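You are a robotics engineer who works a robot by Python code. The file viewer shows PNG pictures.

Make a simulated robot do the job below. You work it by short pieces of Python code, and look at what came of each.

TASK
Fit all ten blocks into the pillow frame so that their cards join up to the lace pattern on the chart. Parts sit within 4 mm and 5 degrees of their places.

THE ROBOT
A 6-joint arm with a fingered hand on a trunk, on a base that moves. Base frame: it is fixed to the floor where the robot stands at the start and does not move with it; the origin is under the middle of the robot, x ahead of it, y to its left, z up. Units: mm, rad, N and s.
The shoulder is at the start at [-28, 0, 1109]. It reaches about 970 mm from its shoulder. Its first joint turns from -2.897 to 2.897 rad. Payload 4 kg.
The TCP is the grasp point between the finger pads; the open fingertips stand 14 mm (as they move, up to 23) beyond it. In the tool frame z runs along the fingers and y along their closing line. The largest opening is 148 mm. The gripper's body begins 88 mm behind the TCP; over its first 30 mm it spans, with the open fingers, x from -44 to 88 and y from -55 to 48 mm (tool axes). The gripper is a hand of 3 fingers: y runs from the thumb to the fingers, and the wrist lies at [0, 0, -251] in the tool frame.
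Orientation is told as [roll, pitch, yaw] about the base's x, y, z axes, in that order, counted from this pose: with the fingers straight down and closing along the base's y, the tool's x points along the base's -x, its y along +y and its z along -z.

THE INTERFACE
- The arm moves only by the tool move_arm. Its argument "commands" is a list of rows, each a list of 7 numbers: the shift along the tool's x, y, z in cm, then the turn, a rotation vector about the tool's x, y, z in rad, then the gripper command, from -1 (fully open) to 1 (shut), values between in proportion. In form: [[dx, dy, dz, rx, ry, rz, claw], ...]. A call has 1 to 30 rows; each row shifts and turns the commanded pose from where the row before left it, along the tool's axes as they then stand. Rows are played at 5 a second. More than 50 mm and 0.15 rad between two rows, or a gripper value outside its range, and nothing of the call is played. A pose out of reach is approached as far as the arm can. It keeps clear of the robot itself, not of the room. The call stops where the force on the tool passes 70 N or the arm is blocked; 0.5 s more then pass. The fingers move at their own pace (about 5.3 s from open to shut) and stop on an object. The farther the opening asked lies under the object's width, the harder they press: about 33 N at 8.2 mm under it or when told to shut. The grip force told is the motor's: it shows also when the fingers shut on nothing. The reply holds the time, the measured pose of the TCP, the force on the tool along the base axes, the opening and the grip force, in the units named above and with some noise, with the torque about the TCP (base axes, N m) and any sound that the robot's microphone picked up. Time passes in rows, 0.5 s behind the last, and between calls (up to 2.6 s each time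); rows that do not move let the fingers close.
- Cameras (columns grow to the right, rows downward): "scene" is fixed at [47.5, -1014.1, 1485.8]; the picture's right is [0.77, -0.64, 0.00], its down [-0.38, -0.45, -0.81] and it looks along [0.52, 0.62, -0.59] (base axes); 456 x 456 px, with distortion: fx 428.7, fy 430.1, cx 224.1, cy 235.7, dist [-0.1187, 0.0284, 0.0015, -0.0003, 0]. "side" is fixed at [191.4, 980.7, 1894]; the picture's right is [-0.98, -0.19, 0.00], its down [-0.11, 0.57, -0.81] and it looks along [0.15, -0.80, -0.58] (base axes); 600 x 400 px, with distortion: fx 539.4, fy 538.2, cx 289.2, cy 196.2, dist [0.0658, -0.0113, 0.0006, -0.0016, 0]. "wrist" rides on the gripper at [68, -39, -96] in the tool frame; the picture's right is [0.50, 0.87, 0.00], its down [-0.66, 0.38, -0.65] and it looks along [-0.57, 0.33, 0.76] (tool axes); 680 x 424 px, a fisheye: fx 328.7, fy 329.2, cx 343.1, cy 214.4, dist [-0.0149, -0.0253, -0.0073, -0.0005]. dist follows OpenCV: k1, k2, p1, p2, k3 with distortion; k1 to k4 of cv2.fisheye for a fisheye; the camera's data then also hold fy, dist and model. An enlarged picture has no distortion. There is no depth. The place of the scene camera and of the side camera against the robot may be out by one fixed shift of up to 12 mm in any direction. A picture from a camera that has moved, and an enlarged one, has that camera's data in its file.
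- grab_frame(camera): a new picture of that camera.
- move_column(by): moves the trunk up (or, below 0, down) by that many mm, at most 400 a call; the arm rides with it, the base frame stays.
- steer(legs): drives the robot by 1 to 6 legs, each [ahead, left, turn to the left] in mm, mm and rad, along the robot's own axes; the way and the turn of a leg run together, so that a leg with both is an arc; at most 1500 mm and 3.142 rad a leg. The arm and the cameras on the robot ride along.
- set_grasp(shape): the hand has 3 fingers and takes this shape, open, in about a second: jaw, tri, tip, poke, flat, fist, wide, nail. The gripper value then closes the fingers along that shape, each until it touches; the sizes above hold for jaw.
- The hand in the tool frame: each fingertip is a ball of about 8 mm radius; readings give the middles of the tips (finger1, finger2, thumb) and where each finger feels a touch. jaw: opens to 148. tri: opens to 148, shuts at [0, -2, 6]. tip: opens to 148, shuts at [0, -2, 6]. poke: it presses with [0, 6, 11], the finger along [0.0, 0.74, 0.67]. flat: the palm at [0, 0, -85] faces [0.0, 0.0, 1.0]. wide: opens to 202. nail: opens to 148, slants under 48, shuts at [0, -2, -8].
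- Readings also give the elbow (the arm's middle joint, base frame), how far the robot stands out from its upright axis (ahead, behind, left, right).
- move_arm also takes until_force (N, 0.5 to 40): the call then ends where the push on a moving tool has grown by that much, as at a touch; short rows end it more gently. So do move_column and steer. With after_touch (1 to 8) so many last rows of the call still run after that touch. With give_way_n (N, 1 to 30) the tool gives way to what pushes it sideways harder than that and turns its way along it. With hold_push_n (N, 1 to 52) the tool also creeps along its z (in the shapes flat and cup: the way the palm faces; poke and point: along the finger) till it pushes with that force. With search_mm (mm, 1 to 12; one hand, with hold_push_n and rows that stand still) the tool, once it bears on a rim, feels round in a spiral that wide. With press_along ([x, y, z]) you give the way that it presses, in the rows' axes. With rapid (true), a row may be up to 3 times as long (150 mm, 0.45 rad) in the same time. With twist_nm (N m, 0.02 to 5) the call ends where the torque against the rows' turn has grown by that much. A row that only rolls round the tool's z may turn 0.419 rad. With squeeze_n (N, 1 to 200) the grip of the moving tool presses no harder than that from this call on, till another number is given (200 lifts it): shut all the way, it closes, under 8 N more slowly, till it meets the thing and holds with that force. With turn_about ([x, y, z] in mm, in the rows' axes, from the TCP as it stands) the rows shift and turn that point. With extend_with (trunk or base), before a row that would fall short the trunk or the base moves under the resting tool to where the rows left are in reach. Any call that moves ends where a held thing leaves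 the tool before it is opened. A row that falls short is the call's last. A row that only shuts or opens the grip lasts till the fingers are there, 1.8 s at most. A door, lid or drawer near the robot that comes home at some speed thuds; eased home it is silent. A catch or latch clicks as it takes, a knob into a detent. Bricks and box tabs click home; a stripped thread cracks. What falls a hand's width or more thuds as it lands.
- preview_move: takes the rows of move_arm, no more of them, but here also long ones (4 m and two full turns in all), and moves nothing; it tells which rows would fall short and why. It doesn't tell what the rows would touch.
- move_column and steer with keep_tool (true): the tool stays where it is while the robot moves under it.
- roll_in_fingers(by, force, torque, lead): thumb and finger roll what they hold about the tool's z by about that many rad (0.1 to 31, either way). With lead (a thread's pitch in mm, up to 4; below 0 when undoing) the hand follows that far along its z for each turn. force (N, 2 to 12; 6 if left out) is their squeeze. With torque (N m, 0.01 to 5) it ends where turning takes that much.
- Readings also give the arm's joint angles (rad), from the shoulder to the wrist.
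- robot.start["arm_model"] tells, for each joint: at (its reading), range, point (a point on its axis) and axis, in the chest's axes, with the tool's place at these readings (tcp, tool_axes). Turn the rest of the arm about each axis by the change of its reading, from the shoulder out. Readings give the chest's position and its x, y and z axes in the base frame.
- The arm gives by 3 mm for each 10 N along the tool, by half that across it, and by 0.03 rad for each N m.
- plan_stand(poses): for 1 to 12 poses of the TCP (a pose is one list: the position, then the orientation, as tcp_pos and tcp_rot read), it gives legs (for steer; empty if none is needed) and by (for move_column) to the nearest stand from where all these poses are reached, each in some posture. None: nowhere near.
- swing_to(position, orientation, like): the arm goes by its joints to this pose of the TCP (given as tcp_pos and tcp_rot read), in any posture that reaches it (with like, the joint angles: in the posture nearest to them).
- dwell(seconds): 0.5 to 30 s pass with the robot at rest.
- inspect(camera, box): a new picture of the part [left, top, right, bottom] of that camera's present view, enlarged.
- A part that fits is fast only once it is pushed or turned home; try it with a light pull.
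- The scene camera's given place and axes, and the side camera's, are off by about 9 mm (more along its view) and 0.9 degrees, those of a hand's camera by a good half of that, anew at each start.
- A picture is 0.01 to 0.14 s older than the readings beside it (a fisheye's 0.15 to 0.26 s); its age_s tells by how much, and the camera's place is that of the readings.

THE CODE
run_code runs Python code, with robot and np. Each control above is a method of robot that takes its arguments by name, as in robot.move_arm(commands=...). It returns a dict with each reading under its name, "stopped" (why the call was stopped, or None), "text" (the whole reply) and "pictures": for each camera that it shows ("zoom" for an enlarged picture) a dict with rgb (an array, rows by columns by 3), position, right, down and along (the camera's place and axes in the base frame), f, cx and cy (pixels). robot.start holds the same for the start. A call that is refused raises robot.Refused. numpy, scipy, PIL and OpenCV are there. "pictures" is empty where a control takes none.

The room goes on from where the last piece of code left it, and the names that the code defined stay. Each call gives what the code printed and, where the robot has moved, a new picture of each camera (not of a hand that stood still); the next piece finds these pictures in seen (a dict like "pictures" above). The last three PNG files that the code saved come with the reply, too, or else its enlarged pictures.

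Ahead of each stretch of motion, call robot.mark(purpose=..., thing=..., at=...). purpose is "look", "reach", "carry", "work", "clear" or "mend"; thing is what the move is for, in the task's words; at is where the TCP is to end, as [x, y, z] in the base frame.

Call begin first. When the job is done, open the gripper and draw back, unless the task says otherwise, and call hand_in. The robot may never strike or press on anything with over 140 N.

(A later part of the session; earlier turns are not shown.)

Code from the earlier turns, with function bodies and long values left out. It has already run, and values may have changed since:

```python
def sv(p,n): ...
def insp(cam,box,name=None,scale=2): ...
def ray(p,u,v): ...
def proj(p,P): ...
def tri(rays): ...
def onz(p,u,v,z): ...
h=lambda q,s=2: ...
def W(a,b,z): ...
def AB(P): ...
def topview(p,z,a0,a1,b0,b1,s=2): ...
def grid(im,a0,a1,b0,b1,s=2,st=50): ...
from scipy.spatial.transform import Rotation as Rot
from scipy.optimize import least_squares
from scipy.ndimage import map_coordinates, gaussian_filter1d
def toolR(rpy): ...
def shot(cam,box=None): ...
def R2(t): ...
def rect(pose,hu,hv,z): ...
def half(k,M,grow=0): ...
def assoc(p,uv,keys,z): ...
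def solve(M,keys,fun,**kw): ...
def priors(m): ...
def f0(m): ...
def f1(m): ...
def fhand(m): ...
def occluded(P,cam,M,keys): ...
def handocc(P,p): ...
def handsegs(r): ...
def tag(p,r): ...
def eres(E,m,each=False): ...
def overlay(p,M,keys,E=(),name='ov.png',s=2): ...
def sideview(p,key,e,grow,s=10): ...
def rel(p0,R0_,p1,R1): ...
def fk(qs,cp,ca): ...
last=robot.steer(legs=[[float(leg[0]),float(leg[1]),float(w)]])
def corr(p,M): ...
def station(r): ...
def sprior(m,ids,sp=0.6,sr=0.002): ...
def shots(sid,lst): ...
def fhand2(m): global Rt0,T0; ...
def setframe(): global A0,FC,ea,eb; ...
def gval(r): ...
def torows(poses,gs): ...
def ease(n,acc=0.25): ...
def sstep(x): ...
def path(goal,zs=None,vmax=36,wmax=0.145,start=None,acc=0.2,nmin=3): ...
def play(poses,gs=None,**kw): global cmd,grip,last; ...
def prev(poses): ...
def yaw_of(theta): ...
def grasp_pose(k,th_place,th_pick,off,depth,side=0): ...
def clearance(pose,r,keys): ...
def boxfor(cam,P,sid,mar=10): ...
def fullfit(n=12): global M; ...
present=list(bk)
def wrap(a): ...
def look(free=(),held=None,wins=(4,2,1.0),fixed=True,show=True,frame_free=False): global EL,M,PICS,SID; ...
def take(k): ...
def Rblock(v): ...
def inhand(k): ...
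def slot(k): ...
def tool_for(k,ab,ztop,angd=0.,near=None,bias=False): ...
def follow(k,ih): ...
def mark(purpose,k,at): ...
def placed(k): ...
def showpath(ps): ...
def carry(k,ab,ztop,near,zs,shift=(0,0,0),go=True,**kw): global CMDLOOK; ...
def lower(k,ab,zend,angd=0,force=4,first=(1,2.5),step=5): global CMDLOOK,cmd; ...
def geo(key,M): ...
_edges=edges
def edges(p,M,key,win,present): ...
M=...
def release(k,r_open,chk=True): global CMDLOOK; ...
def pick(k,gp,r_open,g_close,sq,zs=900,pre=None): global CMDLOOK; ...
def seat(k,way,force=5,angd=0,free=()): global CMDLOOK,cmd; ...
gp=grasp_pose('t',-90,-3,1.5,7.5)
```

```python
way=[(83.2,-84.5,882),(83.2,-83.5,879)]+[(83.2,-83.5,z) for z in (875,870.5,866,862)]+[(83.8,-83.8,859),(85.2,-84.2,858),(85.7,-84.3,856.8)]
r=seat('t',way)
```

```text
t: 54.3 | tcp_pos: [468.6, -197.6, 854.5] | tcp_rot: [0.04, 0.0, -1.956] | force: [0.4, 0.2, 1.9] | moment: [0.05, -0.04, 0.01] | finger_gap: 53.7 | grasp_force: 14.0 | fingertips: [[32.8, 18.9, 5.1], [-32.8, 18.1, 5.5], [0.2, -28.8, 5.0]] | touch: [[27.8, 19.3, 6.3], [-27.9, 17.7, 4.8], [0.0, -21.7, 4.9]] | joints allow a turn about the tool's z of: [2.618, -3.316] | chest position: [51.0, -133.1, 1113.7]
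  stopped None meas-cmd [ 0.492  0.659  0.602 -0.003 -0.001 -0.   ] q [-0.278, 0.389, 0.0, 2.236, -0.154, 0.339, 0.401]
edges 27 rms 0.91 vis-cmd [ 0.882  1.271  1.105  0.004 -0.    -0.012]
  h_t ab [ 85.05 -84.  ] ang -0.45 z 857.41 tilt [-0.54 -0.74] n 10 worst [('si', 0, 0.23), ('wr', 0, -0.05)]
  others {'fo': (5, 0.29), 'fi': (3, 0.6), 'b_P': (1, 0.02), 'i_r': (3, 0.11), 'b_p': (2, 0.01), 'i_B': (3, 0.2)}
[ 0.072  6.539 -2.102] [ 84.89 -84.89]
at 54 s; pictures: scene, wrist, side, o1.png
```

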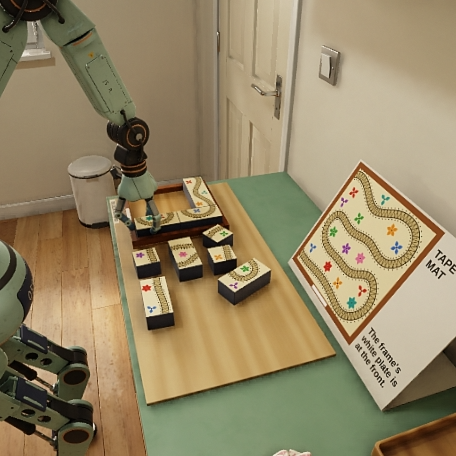

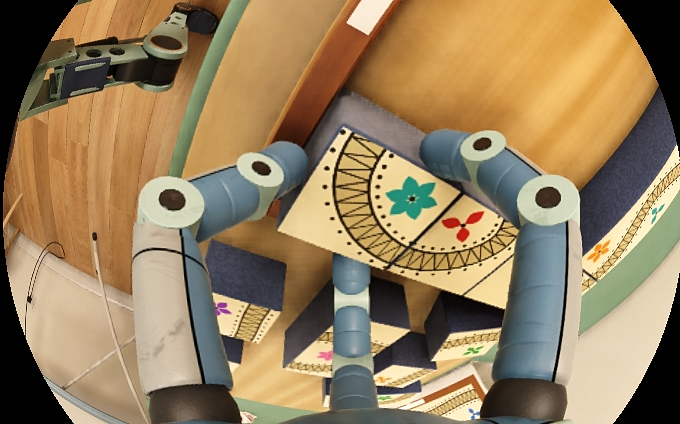

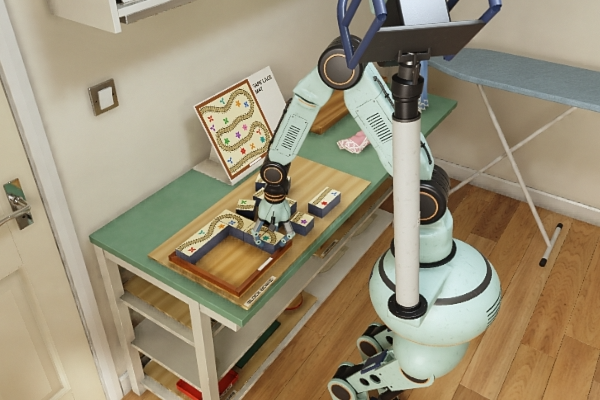

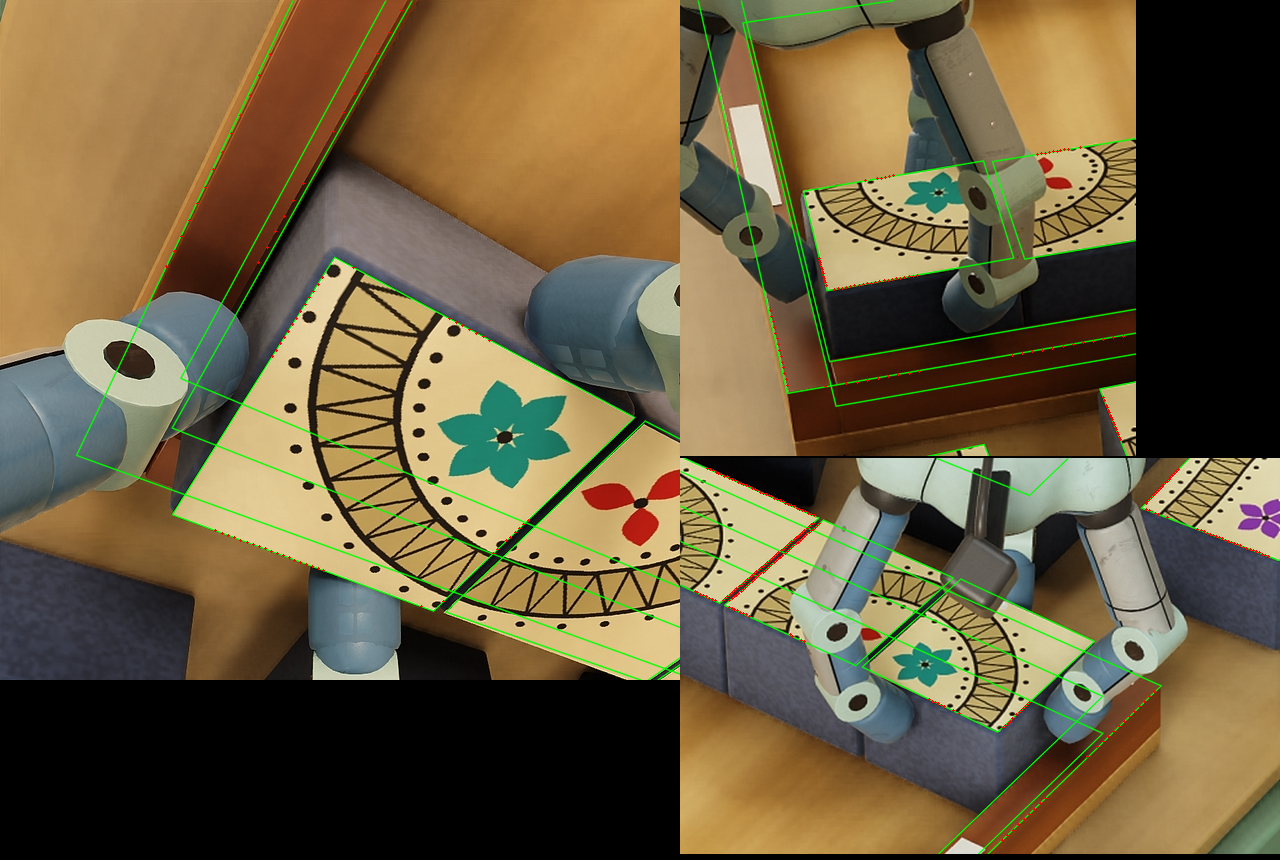

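```python
def occluded(P,cam,M,keys):
    occ=np.zeros(len(P),bool)
    for k in keys:
        c=geo(k,M); ctr=c.mean(0); hu,hv=half(k[2],M,1.2); Rm=np.eye(3);Rm[:2,:2]=R2(M[k][2])
        o=(P-ctr)@Rm; d=(cam-P)@Rm
        lo=np.array([-hu,-hv,-41]);hi=np.array([hu,hv,0.5])
        with np.errstate(divide='ignore',invalid='ignore'):
            t1=(lo-o)/d;t2=(hi-o)/d
        tn=np.minimum(t1,t2).max(1);tf=np.maximum(t1,t2).min(1)
        occ|=(tn<tf)&(tf>0)&(tn<1)&(o[:,2]<-1.5)
    return occ
_hs=handsegs
def handsegs(r):
    a,b=_hs(r);return [(c,10.5) for c,_ in a],b
def edges(p,M,key,win,present):
    out=_edges(p,M,key,win,present)
    if key in('fi','fo'):
        C=geo(key,M);pos=corr(p,M)['position'];o=[]
        for x in out:
            mid=(C[x[2]]+C[(x[2]+1)%4])/2;n=mid-C.mean(0);n/=np.linalg.norm(n);t=(pos-mid)@n/(pos[2]-mid[2])
            if (key=='fi' and t<-0.2) or (key=='fo' and (t<0 or t>0.5)): o.append(x)
        return o
    return out
release('t',47)
gp=grasp_pose('o',-180,1,3,7.5);print(gp,clearance(gp,46,present))
pick('o',gp,46,gval(30),12)
```

```text
t: 55.5 | tcp_pos: [468.3, -197.6, 854.1] | tcp_rot: [0.04, -0.002, -1.956] | force: [0.1, -0.3, -0.4] | mean force: [0.09, -0.13, 0.53] | moment: [-0.03, 0.05, -0.01] | finger_gap: 78.3 | grasp_force: 0.0 | fingertips: [[41.0, 24.1, 6.0], [-41.5, 24.2, 5.8], [0.2, -47.1, 5.9]] | joints allow a turn about the tool's z of: [2.618, -3.316] | chest position: [51.0, -133.1, 1113.6]
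  stopped None meas-cmd [ 0.192  0.659  0.202 -0.003 -0.003 -0.   ] q [-0.278, 0.391, 0.0, 2.236, -0.154, 0.339, 0.403]
edges 25 rms 0.53 vis-cmd [ 0.353  0.837 -0.242 -0.005 -0.002 -0.001]
  h_t ab [ 85.17 -84.08] ang 0.2 z 857.06 tilt [0.03 0.06] n 12 worst [('sc', 0, -0.08), ('si', 3, -0.08)]
  others {'i_r': (5, 0.05), 'b_P': (1, 0.02), 'fo': (2, 0.22), 'b_p': (2, 0.01), 'i_B': (3, 0.2)}
[ 549.644 -412.416  847.627    0.       0.      -0.384] [[(4.1, 'b_o'), (6.8, 'b_P')], [(4.1, 'b_o'), (24.3, 'b_g')], [(7.3, 'b_o'), (13.4, 'b_G')]]
18 rows: every row is in reach
t: 59.5 | tcp_pos: [550.3, -412.5, 847.8] | tcp_rot: [0.002, 0.001, -0.384] | force: [0.6, 0.1, 0.5] | moment: [-0.01, 0.03, 0.0] | finger_gap: 75.7 | grasp_force: 0.0 | fingertips: [[40.4, 23.0, 5.9], [-40.3, 22.9, 5.4], [-0.1, -46.2, 6.0]] | joints allow a turn about the tool's z of: [4.712, -1.222] | chest position: [51.1, -133.1, 1113.6]
  stopped None meas-cmd [ 0.656 -0.084  0.173  0.002  0.001  0.   ] q [0.113, 0.656, 0.0, 1.656, 0.026, 0.686, -1.721]
edges 36 rms 0.66 vis-cmd [ 1.173  0.173  0.894 -0.001  0.004 -0.001]
  b_o ab [255.09  67.91] ang -178.93  n 6 worst [('si', 3, -0.08), ('sc', 1, -0.06)]
  others {'b_g': (8, 0.07), 'b_P': (11, 0.03), 'b_G': (9, 0.06), 'fo': (1, 0.25), 'i_B': (1, 0.32)}
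[[(3.0, 'b_o'), (7.8, 'b_P')], [(5.3, 'b_o'), (24.3, 'b_g')], [(6.6, 'b_o'), (13.6, 'b_G')]]
t: 60.6 | tcp_pos: [550.2, -412.3, 848.0] | tcp_rot: [0.002, 0.0, -0.384] | force: [-0.8, 0.0, -0.6] | mean force: [-0.31, 0.08, 0.03] | moment: [-0.01, 0.01, -0.05] | finger_gap: 59.3 | grasp_force: 12.0 | fingertips: [[33.0, 17.7, 6.0], [-33.2, 18.0, 6.0], [0.4, -34.9, 4.7]] | touch: [[28.7, 18.3, 5.2], [-28.0, 18.1, 6.4], [0.0, -30.5, 4.5]] | joints allow a turn about the tool's z of: [4.712, -1.222] | chest position: [51.0, -133.1, 1113.6]
  stopped None meas-cmd [0.556 0.116 0.373 0.002 0.    0.   ] q [0.113, 0.654, 0.0, 1.658, 0.026, 0.686, -1.721]
edges 37 rms 0.65 vis-cmd [ 1.025  0.201 -0.301 -0.001  0.004 -0.002]
  h_o ab [252.74  68.9 ] ang -179.63 z 850.17 tilt [-0.43  0.3 ] n 6 worst [('wr', 0, 0.01), ('si', 0, -0.01)]
  others {'b_g': (8, 0.07), 'b_P': (12, 0.05), 'b_G': (9, 0.06), 'fo': (1, 0.23), 'i_B': (1, 0.32)}
(array([-0.063, -1.352, -2.841]), array([[-0.008,  1.   ,  0.002],
       [ 1.   ,  0.008,  0.008],
       [ 0.008,  0.002, -1.   ]]))
at 61 s; pictures: scene, wrist, side, o1.png
```

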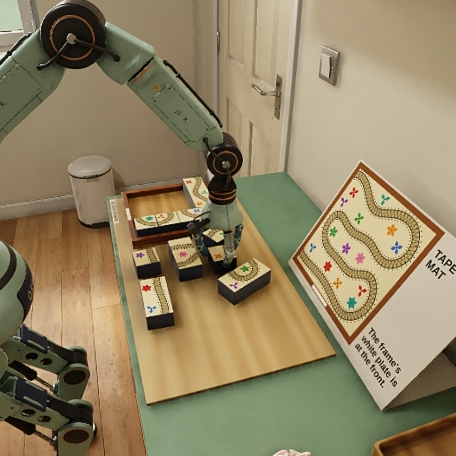

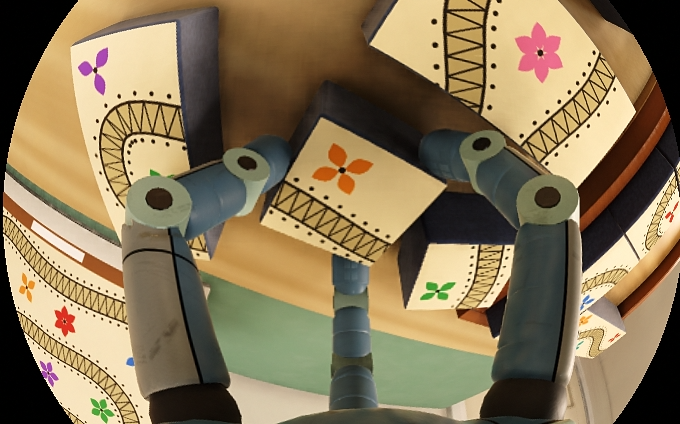

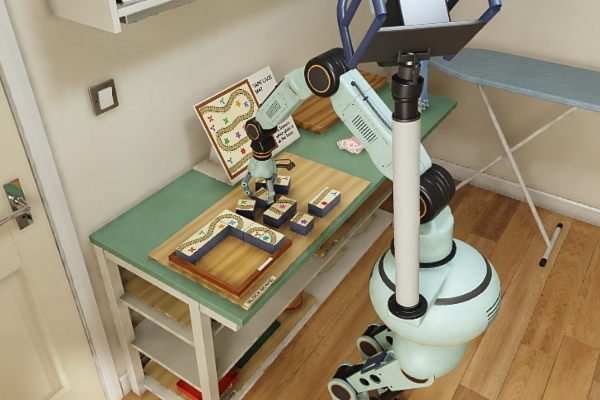

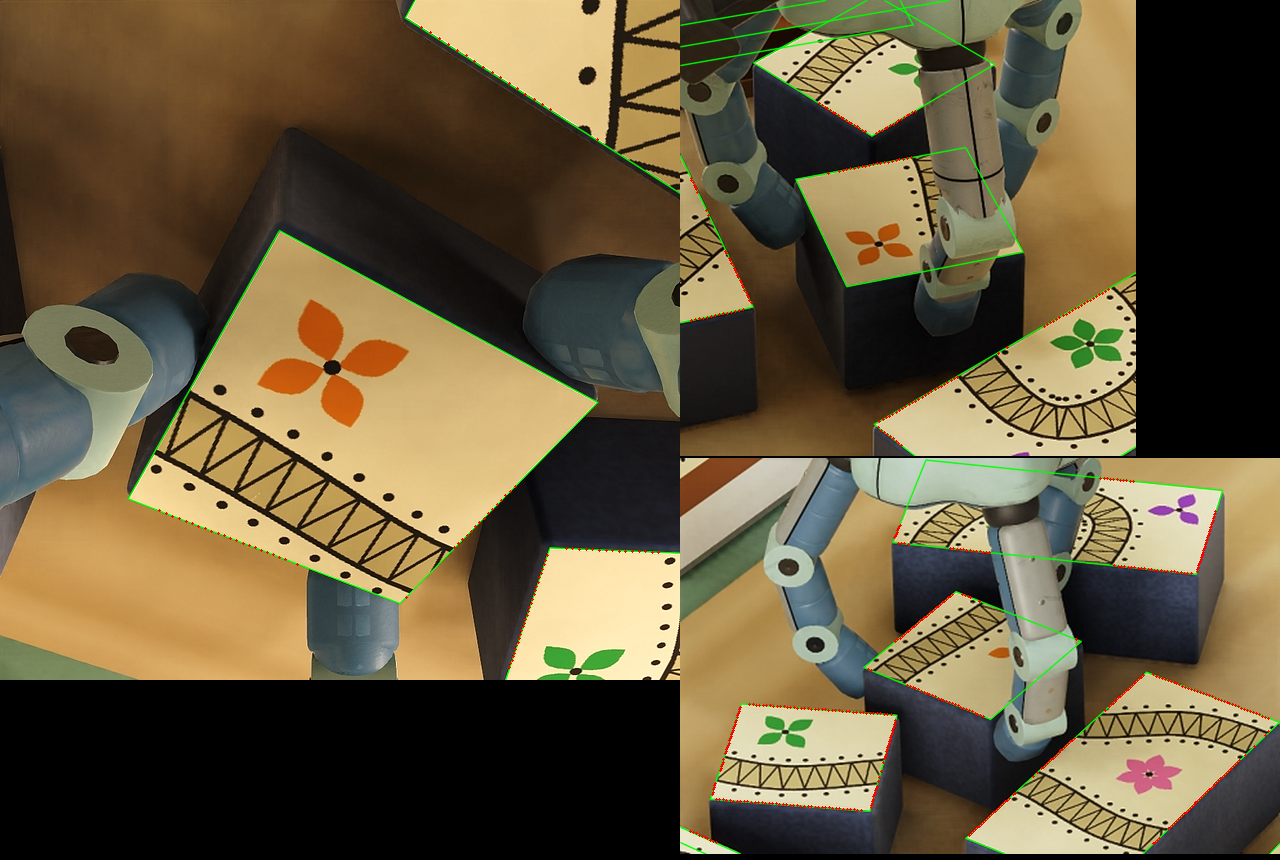

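```python
def _edges(p,M,key,win,present):
    q=corr(p,M); C=geo(key,M); im=p['rgb'].astype(np.float32); Hh,Ww=im.shape[:2]; out=[]
    card=key[0]!='f'
    for e in range(4):
        A,B=C[e],C[(e+1)%4]; Ln=np.linalg.norm(B-A); t=np.arange(2,Ln-1.9,1.0 if card else 3)/Ln
        P=A+np.outer(t,B-A); nrm=(A+B)/2-C.mean(0); nrm/=np.linalg.norm(nrm)
        if key=='ff' and (q['position']-A)@nrm>-10: continue
        uv=proj(q,P); ok=(uv[:,0]>10)&(uv[:,0]<Ww-10)&(uv[:,1]>10)&(uv[:,1]<Hh-10)&((P-q['position'])@q['along']>10)
        if ok.sum()<4: continue
        ok&=~occluded(P,q['position'],M,[k for k in present if k!=key])&~handocc(P,q)
        if ok.sum()<4: continue
        P=P[ok];uv=uv[ok]; d=uv[-1]-uv[0]; d/=np.linalg.norm(d); n=np.array([-d[1],d[0]])
        sc_=(proj(q,P+nrm)-uv)@n
        if sc_.mean()<0: n=-n;sc_=-sc_
        w=max(win*sc_.mean(),2.0); ss=np.arange(-w-4,w+4.01,0.25); xy=uv[:,None]+ss[None,:,None]*n
        pr=np.stack([map_coordinates(im[...,c],[xy[...,1],xy[...,0]],order=1,mode='nearest') for c in range(3)],2)
        g=gaussian_filter1d(pr,3,axis=1,order=1)*4
        if card:
            ins=np.roll(pr,11,axis=1); cream=(ins[...,2]>78)&(ins[...,1]>115)&(ins[...,2]>0.52*ins[...,0])&(ins[...,0]>ins[...,2]+8)&(ins[...,0]>ins[...,1]-4)
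            gm=-(g[...,2]*0.6+g[...,1]*0.4); sc2=gm*cream
        else: gm=np.linalg.norm(g,axis=2); sc2=gm
        pts=[]
        for u,a,b in zip(uv,gm,sc2):
            j=16+np.argmax(b[16:-16])
            if b[j]<(9 if card else 5) or a[j]<a[j-1] or a[j]<a[j+1]: continue
            dj=0.5*(a[j-1]-a[j+1])/(a[j-1]-2*a[j]+a[j+1]-1e-9); pts.append(u+n*(ss[j]+dj*0.25))
        if len(pts)<5: continue
        pts=np.array(pts); x=pts@d;y=pts@n; best=None; rng=np.random.default_rng(0)
        for _ in range(60):
            i,j=rng.integers(len(x),size=2)
            if abs(x[i]-x[j])<1: continue
            k=(y[i]-y[j])/(x[i]-x[j])
            if abs(k)>0.2: continue
            inl=np.abs(y-y[i]-k*(x-x[i]))<0.6
            if best is None or inl.sum()>best.sum(): best=inl
        if best is None or best.sum()<max(5,0.2*len(uv)): continue
        out.append((p,key,e,pts[best],sc_.mean()))
    return out
look(held='h_o',show=False);print(inhand('o'))
carry('o',[23,-82.5],881,-180,920,shift=(0,1,0),vmax=44,wmax=0.148,acc=0.13)
```

```text
edges 44 rms 0.54 vis-cmd [ 1.042  0.218 -0.291 -0.001  0.004 -0.002]
  h_o ab [252.66  68.88] ang -179.64 z 850.26 tilt [-0.52  0.48] n 13 worst [('si', 3, -0.09), ('wr', 1, -0.07)]
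  others {'b_g': (8, 0.05), 'b_P': (13, 0.05), 'b_G': (8, 0.08), 'fo': (1, 0.24), 'i_B': (1, 0.27)}
(array([-0.036, -1.296, -2.928]), array([[-0.009,  1.   , -0.001],
       [ 1.   ,  0.009,  0.011],
       [ 0.011, -0.001, -1.   ]]))
29 rows: every row is in reach
[[ 252.  252.  252.  249.  238.  228.  217.  207.  196.  186.  175.  165.  154.  144.  133.  123.  112.  102.   91.   81.   70.   59.   49.   38.   28.   23.
    23.   23.   23.]
 [  68.   68.   68.   66.   59.   52.   45.   38.   31.   24.   17.   10.    4.   -3.  -10.  -17.  -24.  -31.  -38.  -45.  -52.  -59.  -66.  -73.  -79.  -82.
   -82.  -82.  -82.]
 [ 853.  870.  893.  918.  920.  920.  920.  920.  920.  920.  920.  920.  920.  920.  920.  920.  920.  920.  920.  920.  920.  920.  920.  920.  919.  900.
   884.  878.  878.]
 [   1.    1.    1.   -2.  -10.  -18.  -26.  -35.  -43.  -51.  -60.  -68.  -76.  -85.  -93. -101. -109. -118. -126. -134. -143. -151. -159. -168. -176. -180.
  -180. -180. -180.]]
t: 66.9 | tcp_pos: [500.9, -141.4, 878.7] | tcp_rot: [0.014, -0.003, 2.753] | force: [-0.9, 0.9, -0.2] | moment: [-0.02, 0.01, -0.01] | finger_gap: 58.8 | grasp_force: 12.2 | fingertips: [[32.5, 20.3, 6.8], [-32.7, 20.0, 5.0], [0.2, -33.8, 4.8]] | touch: [[28.1, 19.9, 5.7], [-28.0, 19.9, 5.9], [0.1, -27.6, 5.3]] | joints allow a turn about the tool's z of: [0.873, -5.061] | chest position: [51.0, -133.1, 1113.6]
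  stopped None meas-cmd [ 0.43   1.788  0.625  0.003 -0.002  0.004] q [-0.421, 0.398, 0.0, 2.1, -0.14, 0.52, 2.094]
edges 47 rms 0.58 vis-cmd [ 0.941  0.816 -0.374  0.    -0.002  0.005]
  h_o ab [ 22.19 -81.9 ] ang 0.49 z 880.51 tilt [-0.43  0.65] n 14 worst [('si', 3, -0.28), ('si', 1, 0.25)]
  others {'i_t': (9, 0.05), 'fo': (5, 0.13), 'fi': (3, 0.07), 'ff': (2, 0.19), 'b_P': (1, 0.02), 'i_B': (4, 0.02), 'i_r': (8, 0.04), 'i_L': (1, 0.11)}
(array([ 0.01 ,  0.01 , -2.804]), array([[-0.005,  1.   ,  0.004],
       [ 1.   ,  0.005, -0.   ],
       [-0.   ,  0.004, -1.   ]])) [ 28.297 -84.89 ]
at 67 s; pictures: scene, wrist, side, o1.png
```

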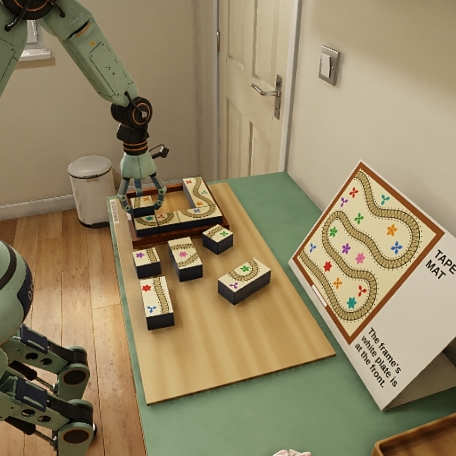

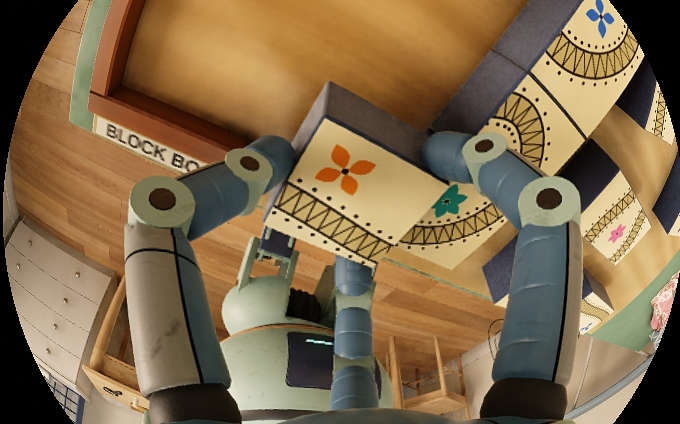

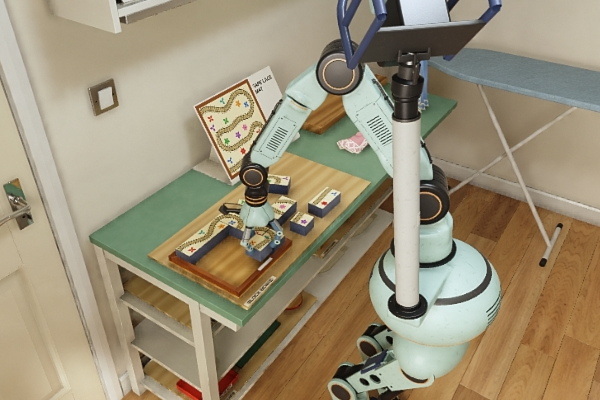

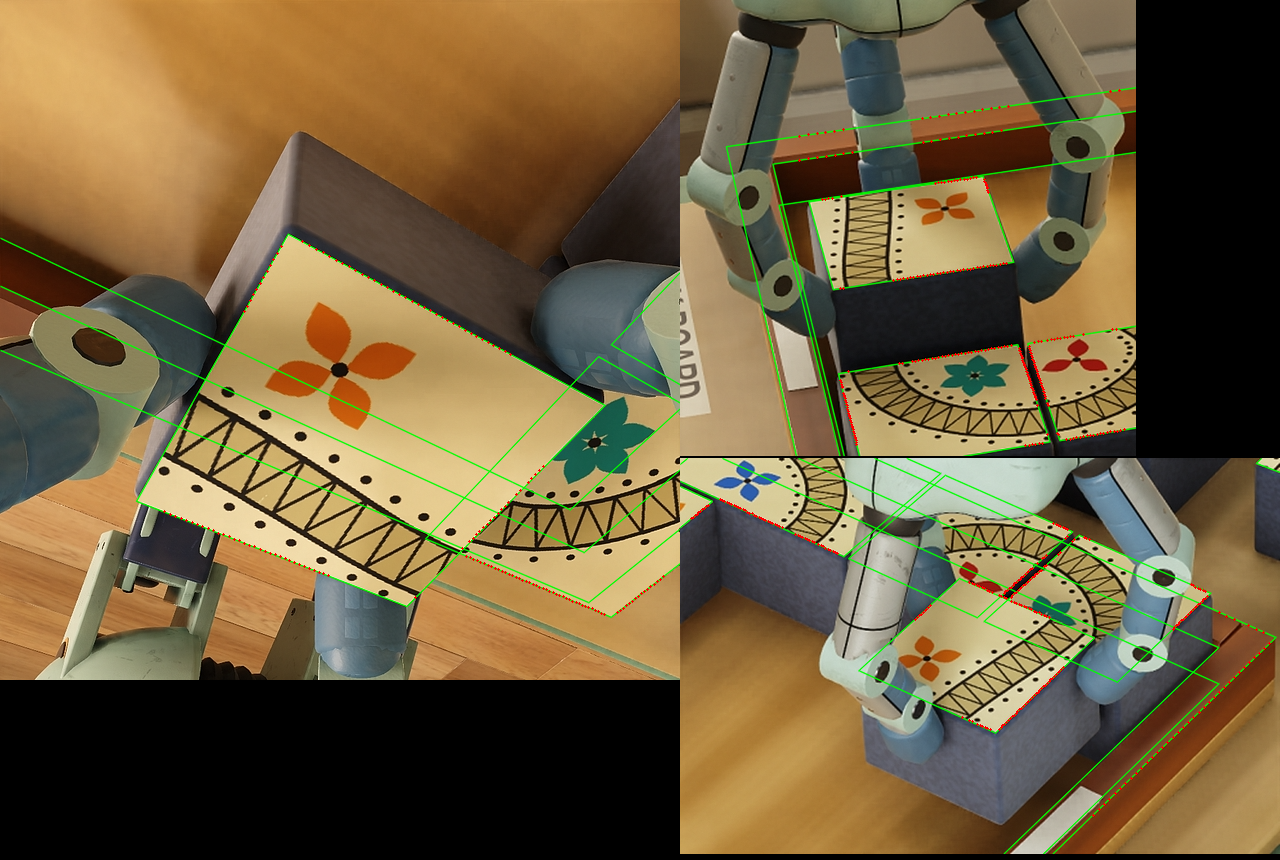

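```python
way=[(21.8,-82.2,z) for z in (876,871,866,862,859)]+[(21.6,-84,858),(21.5,-85.3,857.5),(21.5,-85.5,856.8)]
r=seat('o',way)
if M['h_o'][3]<858.2: release('o',45)
```

```text
t: 68.7 | tcp_pos: [498.3, -140.4, 855.7] | tcp_rot: [0.002, 0.011, 2.741] | force: [0.9, 0.3, 0.2] | moment: [-0.01, 0.01, 0.0] | finger_gap: 59.4 | grasp_force: 11.8 | fingertips: [[32.5, 20.3, 6.8], [-32.7, 20.0, 5.0], [0.2, -33.8, 4.8]] | touch: [[28.7, 20.0, 5.9], [-28.6, 19.7, 5.5], [-0.5, -28.2, 4.5]] | joints allow a turn about the tool's z of: [0.873, -5.061] | chest position: [51.0, -133.1, 1113.6]
  stopped None meas-cmd [0.847 0.727 1.33  0.003 0.004 0.001] q [-0.419, 0.443, 0.0, 2.126, -0.154, 0.435, 2.124]
edges 43 rms 0.63 vis-cmd [1.563 0.607 0.22  0.001 0.008 0.002]
  h_o ab [ 21.75 -85.23] ang -0.33 z 857.25 tilt [ 0.01 -0.26] n 14 worst [('sc', 3, 0.23), ('si', 2, -0.19)]
  others {'i_t': (9, 0.05), 'fo': (4, 0.1), 'fi': (3, 0.05), 'ff': (3, 0.21), 'i_B': (3, 0.03), 'i_r': (7, 0.11)}
[-0.351  0.314 -2.667] [ 28.297 -84.89 ]
t: 69.8 | tcp_pos: [498.4, -140.4, 855.8] | tcp_rot: [0.002, 0.011, 2.739] | force: [-0.3, -0.2, 0.1] | mean force: [-0.06, 0.02, 0.15] | moment: [0.0, -0.04, -0.01] | finger_gap: 75.1 | grasp_force: 0.1 | fingertips: [[38.9, 22.7, 6.6], [-40.4, 23.1, 6.4], [-0.1, -44.3, 4.4]] | joints allow a turn about the tool's z of: [0.873, -5.061] | chest position: [51.0, -133.1, 1113.6]
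  stopped None meas-cmd [ 0.947  0.727  1.43   0.003  0.004 -0.001] q [-0.419, 0.443, 0.0, 2.124, -0.154, 0.436, 2.124]
edges 43 rms 0.48 vis-cmd [ 1.31   0.758  0.068  0.001  0.003 -0.001]
  h_o ab [ 22.05 -85.18] ang -0.47 z 857.01 tilt [-0.02 -0.  ] n 15 worst [('sc', 0, -0.09), ('sc', 1, -0.07)]
  others {'i_t': (8, 0.04), 'fo': (4, 0.07), 'fi': (3, 0.03), 'ff': (3, 0.12), 'i_B': (3, 0.03), 'i_r': (7, 0.04)}
at 70 s; pictures: scene, wrist, side, o1.png
```

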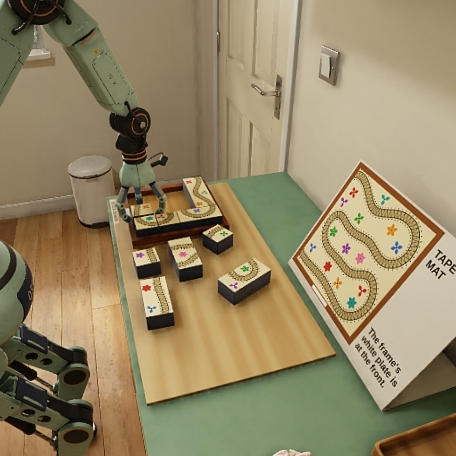

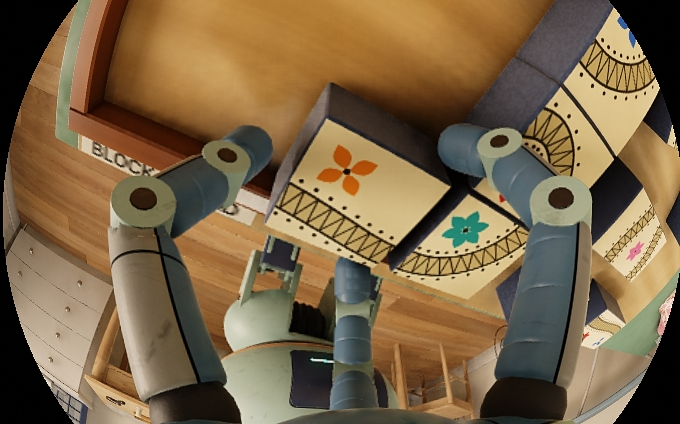

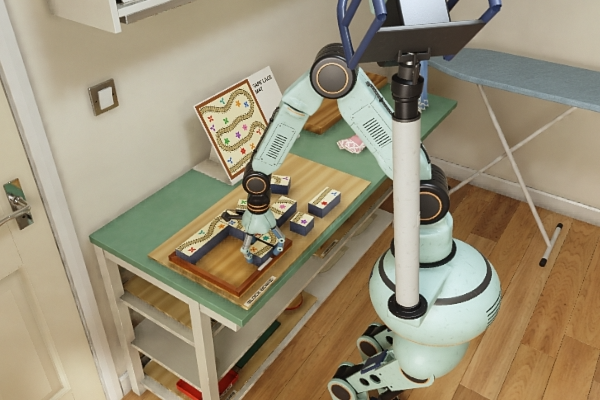

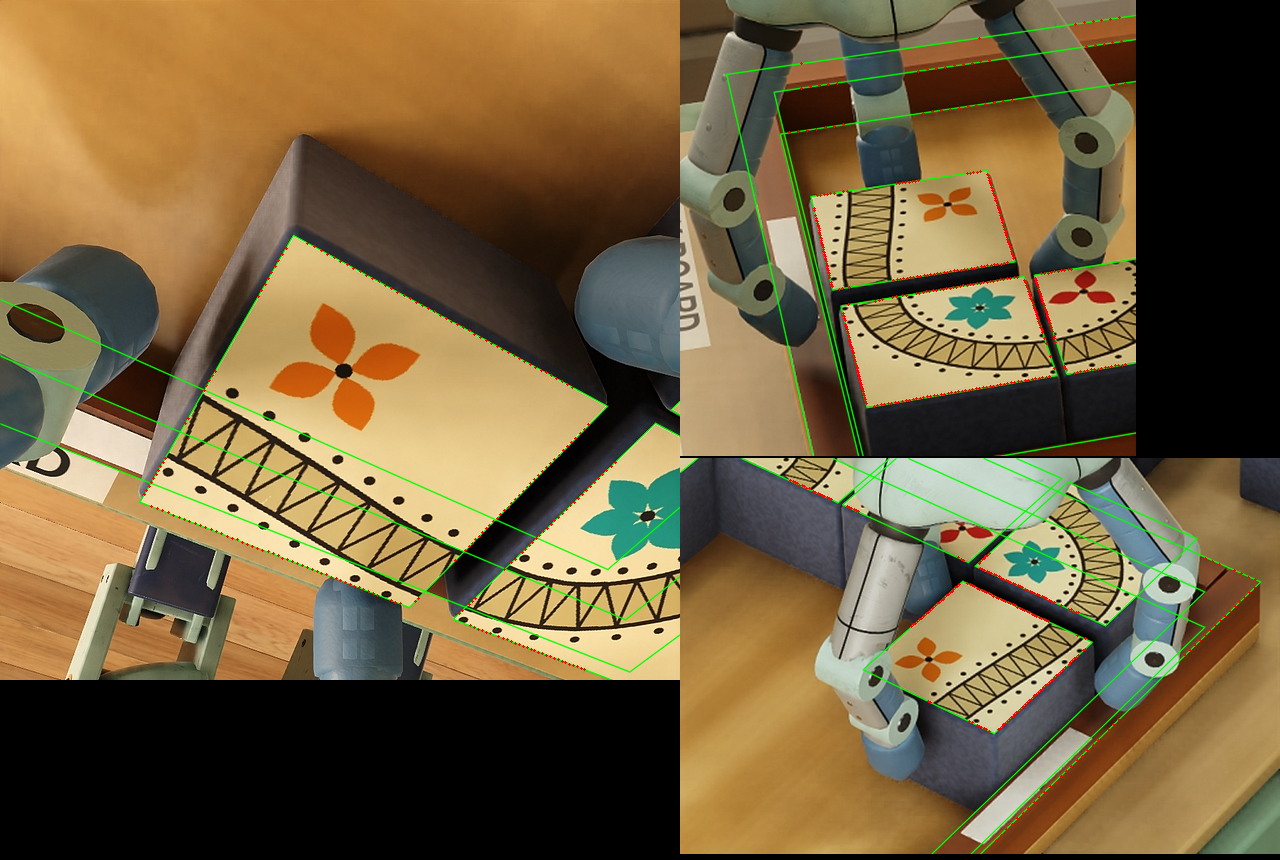

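```python
def ik(pose,q0=None):
    q0=np.array(last['joint angles'] if q0 is None else q0,float);idx=[0,1,3,4,5,6]
    def f(x):
        q=q0.copy();q[idx]=x;p,Rm=fk(q,last['chest position'],last['chest axes'])
        return np.r_[p-pose[:3],300*Rot.from_matrix(Rm.T@toolR(pose[3:])).as_rotvec()]
    s=least_squares(f,q0[idx]);q=q0.copy();q[idx]=s.x;return q
gp=grasp_pose('R',-90,-272,14.5,7.5);print(gp,clearance(gp,56,present))
q=None
for p_ in path(gp,zs=900): q=ik(p_,q)
print(q)
if abs(q[6])<2.85: pick('R',gp,56,1.0,14)
```

```text
[ 339.039 -428.965  847.627    0.       0.      -5.148] [[(6.8, 'b_R'), (145.9, 'b_p')], [(6.8, 'b_R'), (49.8, 'b_p')], [(5.8, 'b_R'), (65.1, 'b_P')]]
[0.429 0.417 0.    2.231 0.171 0.365 2.59 ]
18 rows: every row is in reach
t: 73.9 | tcp_pos: [338.8, -429.3, 846.9] | tcp_rot: [0.004, 0.002, 1.133] | force: [0.7, 0.5, -0.4] | moment: [0.0, -0.03, -0.02] | finger_gap: 94.1 | grasp_force: 0.1 | fingertips: [[47.7, 28.0, 5.7], [-47.7, 28.7, 5.6], [0.3, -56.0, 5.0]] | joints allow a turn about the tool's z of: [0.349, -5.585] | chest position: [51.0, -133.1, 1113.6]
  stopped None meas-cmd [-0.239 -0.335 -0.727  0.004  0.002 -0.002] q [0.424, 0.419, 0.0, 2.229, 0.159, 0.368, 2.609]
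edges 26 rms 0.49 vis-cmd [ 1.954 -0.628 -0.393  0.004  0.003  0.004]
  b_R ab [ 349.91 -105.02] ang 177.92  n 17 worst [('si', 1, -0.11), ('si', 3, -0.07)]
  others {'b_P': (3, 0.01), 'b_G': (2, 0.04), 'b_p': (4, 0.05)}
[[(4.5, 'b_R'), (145.6, 'b_p')], [(5.0, 'b_R'), (49.3, 'b_p')], [(7.8, 'b_R'), (64.1, 'b_P')]]
t: 76.0 | tcp_pos: [338.9, -429.4, 847.0] | tcp_rot: [0.004, 0.002, 1.133] | force: [-0.8, -0.5, 1.5] | mean force: [-0.09, 0.1, 0.03] | moment: [0.0, 0.01, -0.01] | finger_gap: 64.5 | grasp_force: 13.8 | fingertips: [[22.9, 18.8, 3.4], [-23.6, 18.3, 3.9], [0.1, -47.3, 5.8]] | touch: [[23.2, 14.0, 4.3], [-24.3, 13.6, 3.8], [-0.2, -41.9, 5.0]] | joints allow a turn about the tool's z of: [0.349, -5.585] | chest position: [51.0, -133.1, 1113.6]
  stopped None meas-cmd [-0.139 -0.435 -0.627  0.004  0.002 -0.002] q [0.424, 0.419, 0.0, 2.229, 0.159, 0.368, 2.608]
edges 26 rms 0.34 vis-cmd [ 1.703 -0.554 -0.685  0.004  0.003 -0.002]
  h_R ab [ 349.43 -103.94] ang 178.05 z 849.71 tilt [0.62 1.16] n 16 worst [('sc', 2, -0.04), ('sc', 0, -0.03)]
  others {'b_P': (4, 0.02), 'b_G': (2, 0.03), 'b_p': (4, 0.05)}
(array([ -0.367, -13.745,  -2.823]), array([[-1.   ,  0.003,  0.004],
       [ 0.003,  1.   , -0.019],
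       [-0.004, -0.019, -1.   ]]))
at 76 s; pictures: scene, wrist, side, o1.png
```

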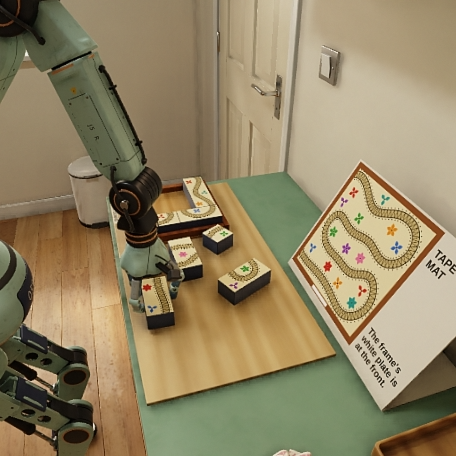

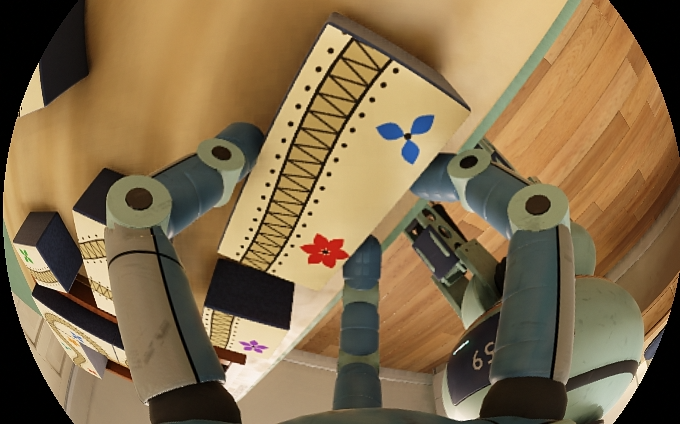

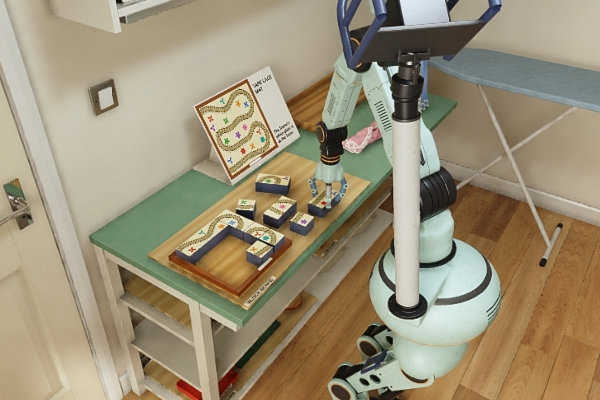

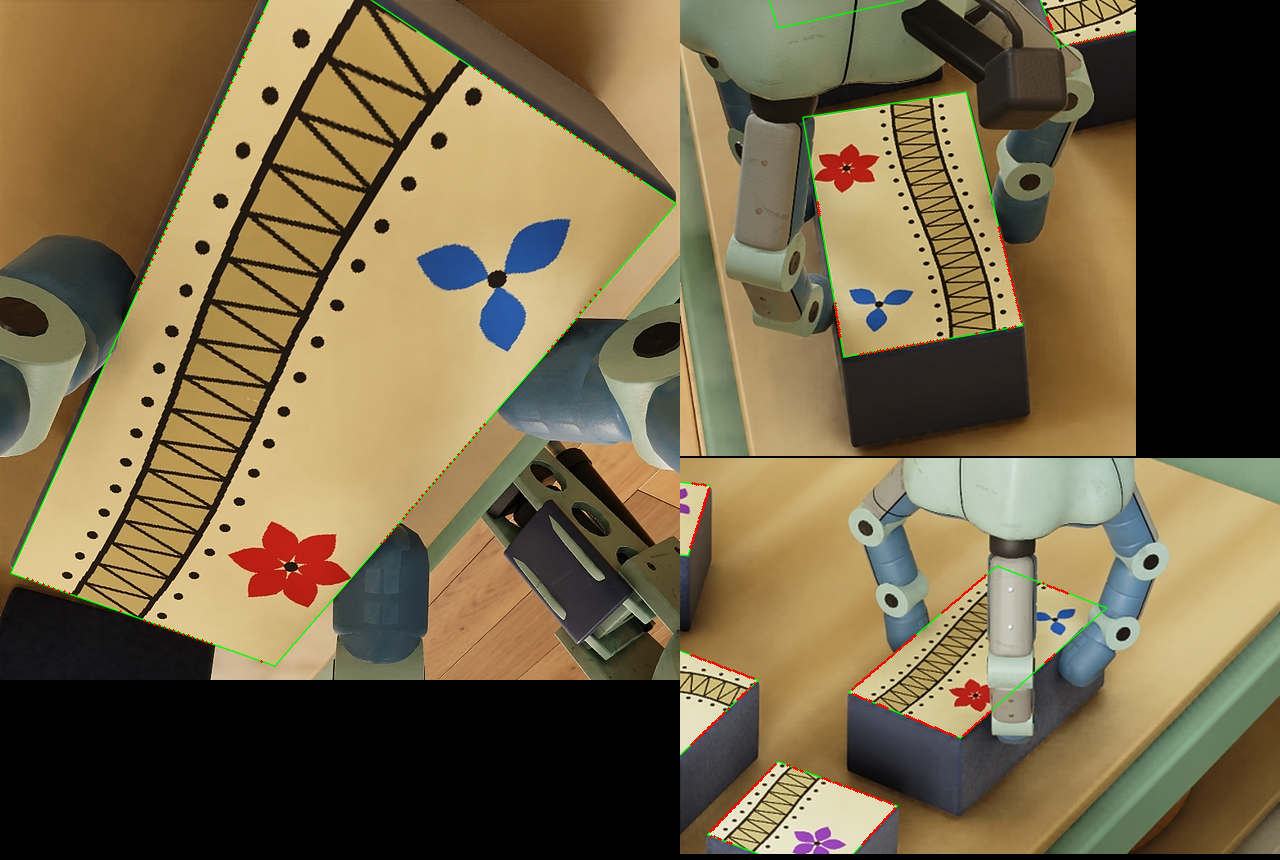

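```python
carry('R',[-67,-83.5],880,-90,920,shift=(0,-2,0),vmax=44,wmax=0.148,acc=0.13)
```

```text
29 rows: every row is in reach
[[ 349.  349.  349.  343.  324.  305.  286.  266.  247.  228.  209.  190.  171.  151.  132.  113.   94.   75.   55.   36.   17.   -2.  -21.  -40.  -60.  -67.
   -67.  -67.  -67.]
 [-119. -119. -119. -119. -116. -114. -112. -109. -107. -104. -102. -100.  -97.  -95.  -93.  -90.  -88.  -85.  -83.  -81.  -78.  -76.  -74.  -71.  -69.  -68.
   -68.  -68.  -68.]
 [ 853.  870.  894.  919.  920.  920.  920.  920.  920.  920.  920.  920.  920.  920.  920.  920.  920.  920.  920.  920.  920.  920.  920.  920.  919.  899.
   883.  877.  877.]
 [-272. -272. -272. -269. -261. -253. -244. -236. -227. -219. -211. -202. -194. -186. -177. -169. -160. -152. -144. -135. -127. -119. -110. -102.  -94.  -90.
   -90.  -90.  -90.]]
t: 82.2 | tcp_pos: [549.8, -64.5, 877.3] | tcp_rot: [-0.021, 0.007, -1.97] | force: [0.4, -0.2, -0.3] | moment: [-0.01, -0.02, 0.03] | finger_gap: 63.9 | grasp_force: 14.0 | fingertips: [[20.9, 19.6, 2.9], [-22.6, 19.7, 2.7], [0.1, -47.3, 5.8]] | touch: [[20.7, 13.9, 2.5], [-22.0, 13.6, 4.6], [-0.5, -42.9, 4.3]] | joints allow a turn about the tool's z of: [2.269, -3.665] | chest position: [51.0, -133.1, 1113.6]
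  stopped None meas-cmd [ 0.436  0.944  0.424 -0.002  0.003  0.005] q [-0.571, 0.51, 0.0, 1.895, -0.11, 0.628, 0.653]
edges 40 rms 0.87 vis-cmd [ 0.24   0.541 -0.522 -0.002  0.003 -0.001]
  h_R ab [-67.63 -81.  ] ang 0.17 z 879.53 tilt [ 0.   -0.24] n 18 worst [('si', 2, -0.14), ('wr', 2, -0.1)]
  others {'i_o': (8, 0.24), 'fo': (6, 0.15), 'fi': (1, 0.27), 'ff': (1, 0.5), 'i_L': (1, 0.02), 'i_r': (2, 0.19), 'i_t': (3, 0.05)}
(array([ -0.332, -13.258,  -2.899]), array([[-1.   ,  0.007,  0.006],
       [ 0.007,  1.   , -0.025],
       [-0.006, -0.025, -1.   ]])) [-56.594 -84.89 ]
at 82 s; pictures: scene, wrist, side, o1.png
```

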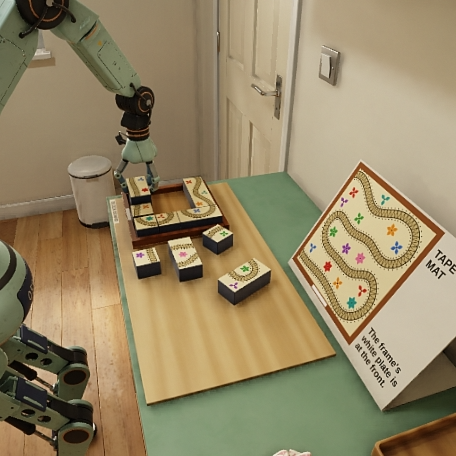

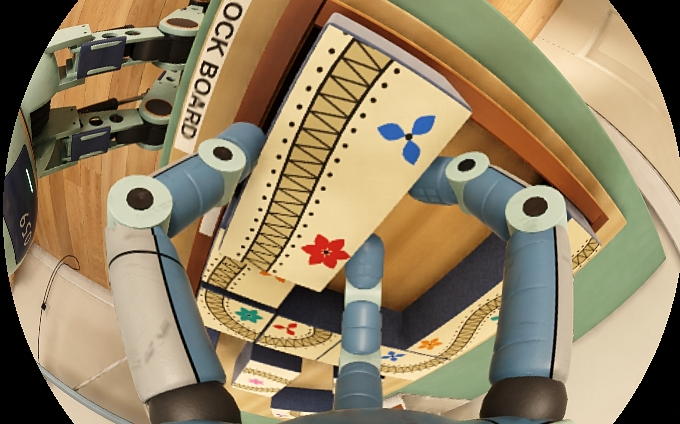

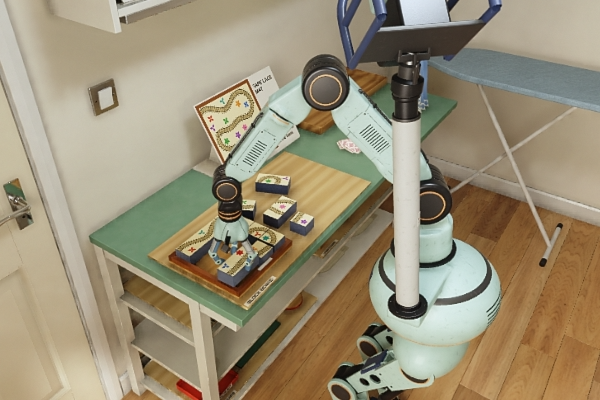

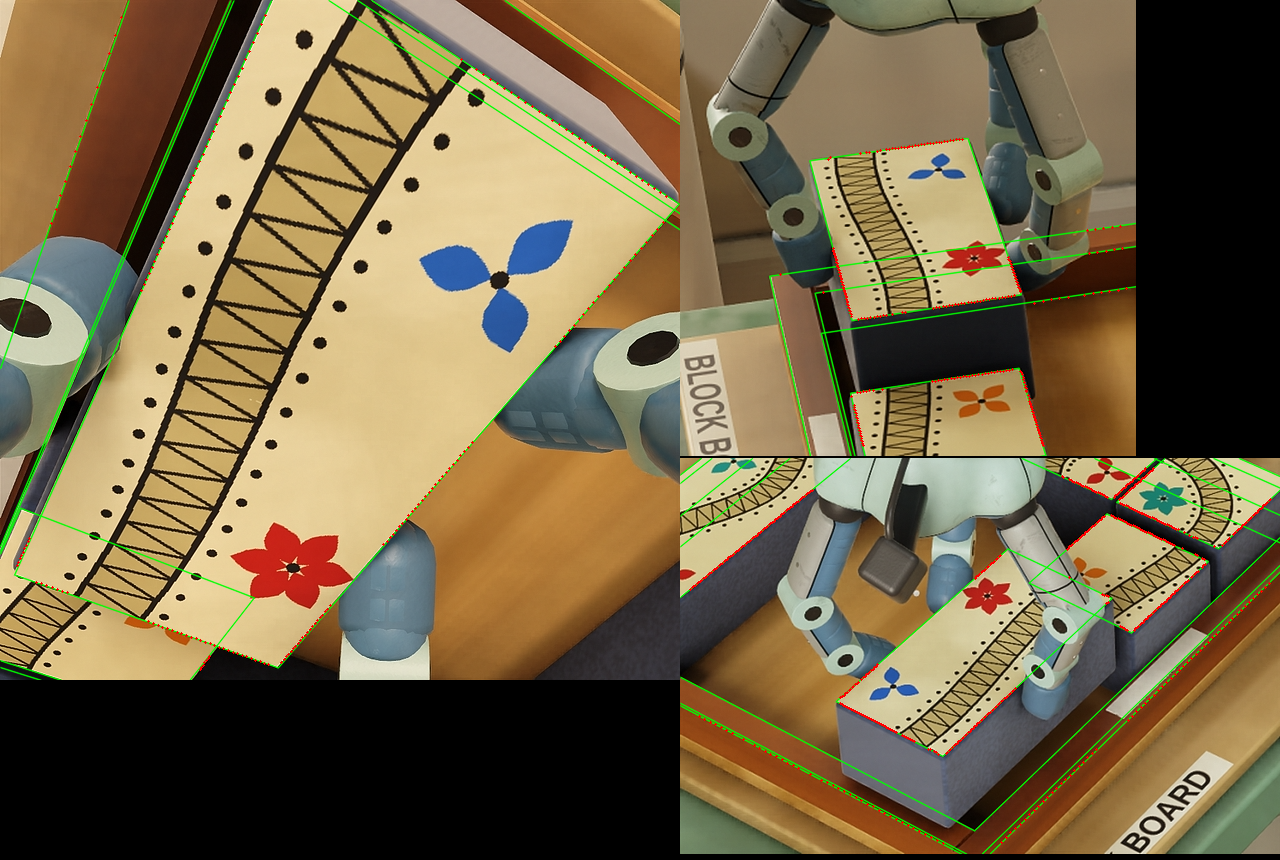

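```python
way=[(-65,-82.3,879),(-62,-83.2,878.5),(-59,-83.2,878.3),(-56.3,-83.2,878.3),(-54.2,-83.2,878.3),(-54.2,-83.2,878.3)]
r=seat('R',way,free=[],force=6)
M['i_o'][:2]=W(M and AB(M['h_R'])[0]+84.2,-85.2,0)[:2]
look(free=['i_o','i_t'],held='h_R',wins=(1.5,0.8))
```

```text
t: 83.6 | tcp_pos: [542.6, -76.6, 876.8] | tcp_rot: [-0.021, 0.007, -1.97] | force: [0.1, 1.9, -0.5] | moment: [0.04, -0.01, -0.04] | finger_gap: 63.9 | grasp_force: 13.8 | fingertips: [[20.9, 19.6, 2.9], [-22.6, 19.7, 2.7], [0.1, -47.3, 5.8]] | touch: [[21.3, 14.2, 2.4], [-23.4, 13.7, 4.0], [0.0, -41.4, 5.0]] | joints allow a turn about the tool's z of: [2.269, -3.665] | chest position: [51.1, -133.0, 1113.6]
  stopped None meas-cmd [0.535 0.381 1.202 0.002 0.004 0.008] q [-0.548, 0.494, 0.0, 1.929, -0.106, 0.609, 0.632]
edges 40 rms 0.73 vis-cmd [ 0.697  0.864 -0.036  0.003  0.005  0.004]
  h_R ab [-54.71 -82.95] ang 0.18 z 878.73 tilt [ 0.08 -0.28] n 17 worst [('sc', 0, -0.13), ('si', 2, -0.13)]
  others {'i_o': (5, 0.14), 'fo': (8, 0.13), 'i_r': (3, 0.21), 'fi': (1, 0.22), 'ff': (1, 0.08), 'i_L': (1, 0.08), 'i_t': (4, 0.22)}
[ -0.226 -13.287  -2.902] [-56.594 -84.89 ]
edges 63 rms 0.39 vis-cmd [ 0.787  0.803 -0.035  0.003  0.006  0.005]
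  i_o ab [ 29.41 -85.01] ang 0.1  n 9 worst [('sc', 3, 0.18), ('si', 1, 0.16)]
  i_t ab [ 85.45 -84.  ] ang 0.1  n 8 worst [('sc', 3, 0.15), ('si', 1, 0.1)]
  h_R ab [-54.67 -82.87] ang 0.18 z 878.71 tilt [ 0.13 -0.33] n 17 worst [('sc', 1, -0.08), ('sc', 2, 0.08)]
  others {'fo': (10, 0.06), 'b_P': (3, 0.11), 'i_B': (2, 0.02), 'i_r': (7, 0.04), 'fi': (1, 0.04), 'ff': (1, 0.21), 'b_p': (3, 0.08), 'i_L': (2, 0.01)}
at 84 s; pictures: scene, wrist, side, o1.png
```

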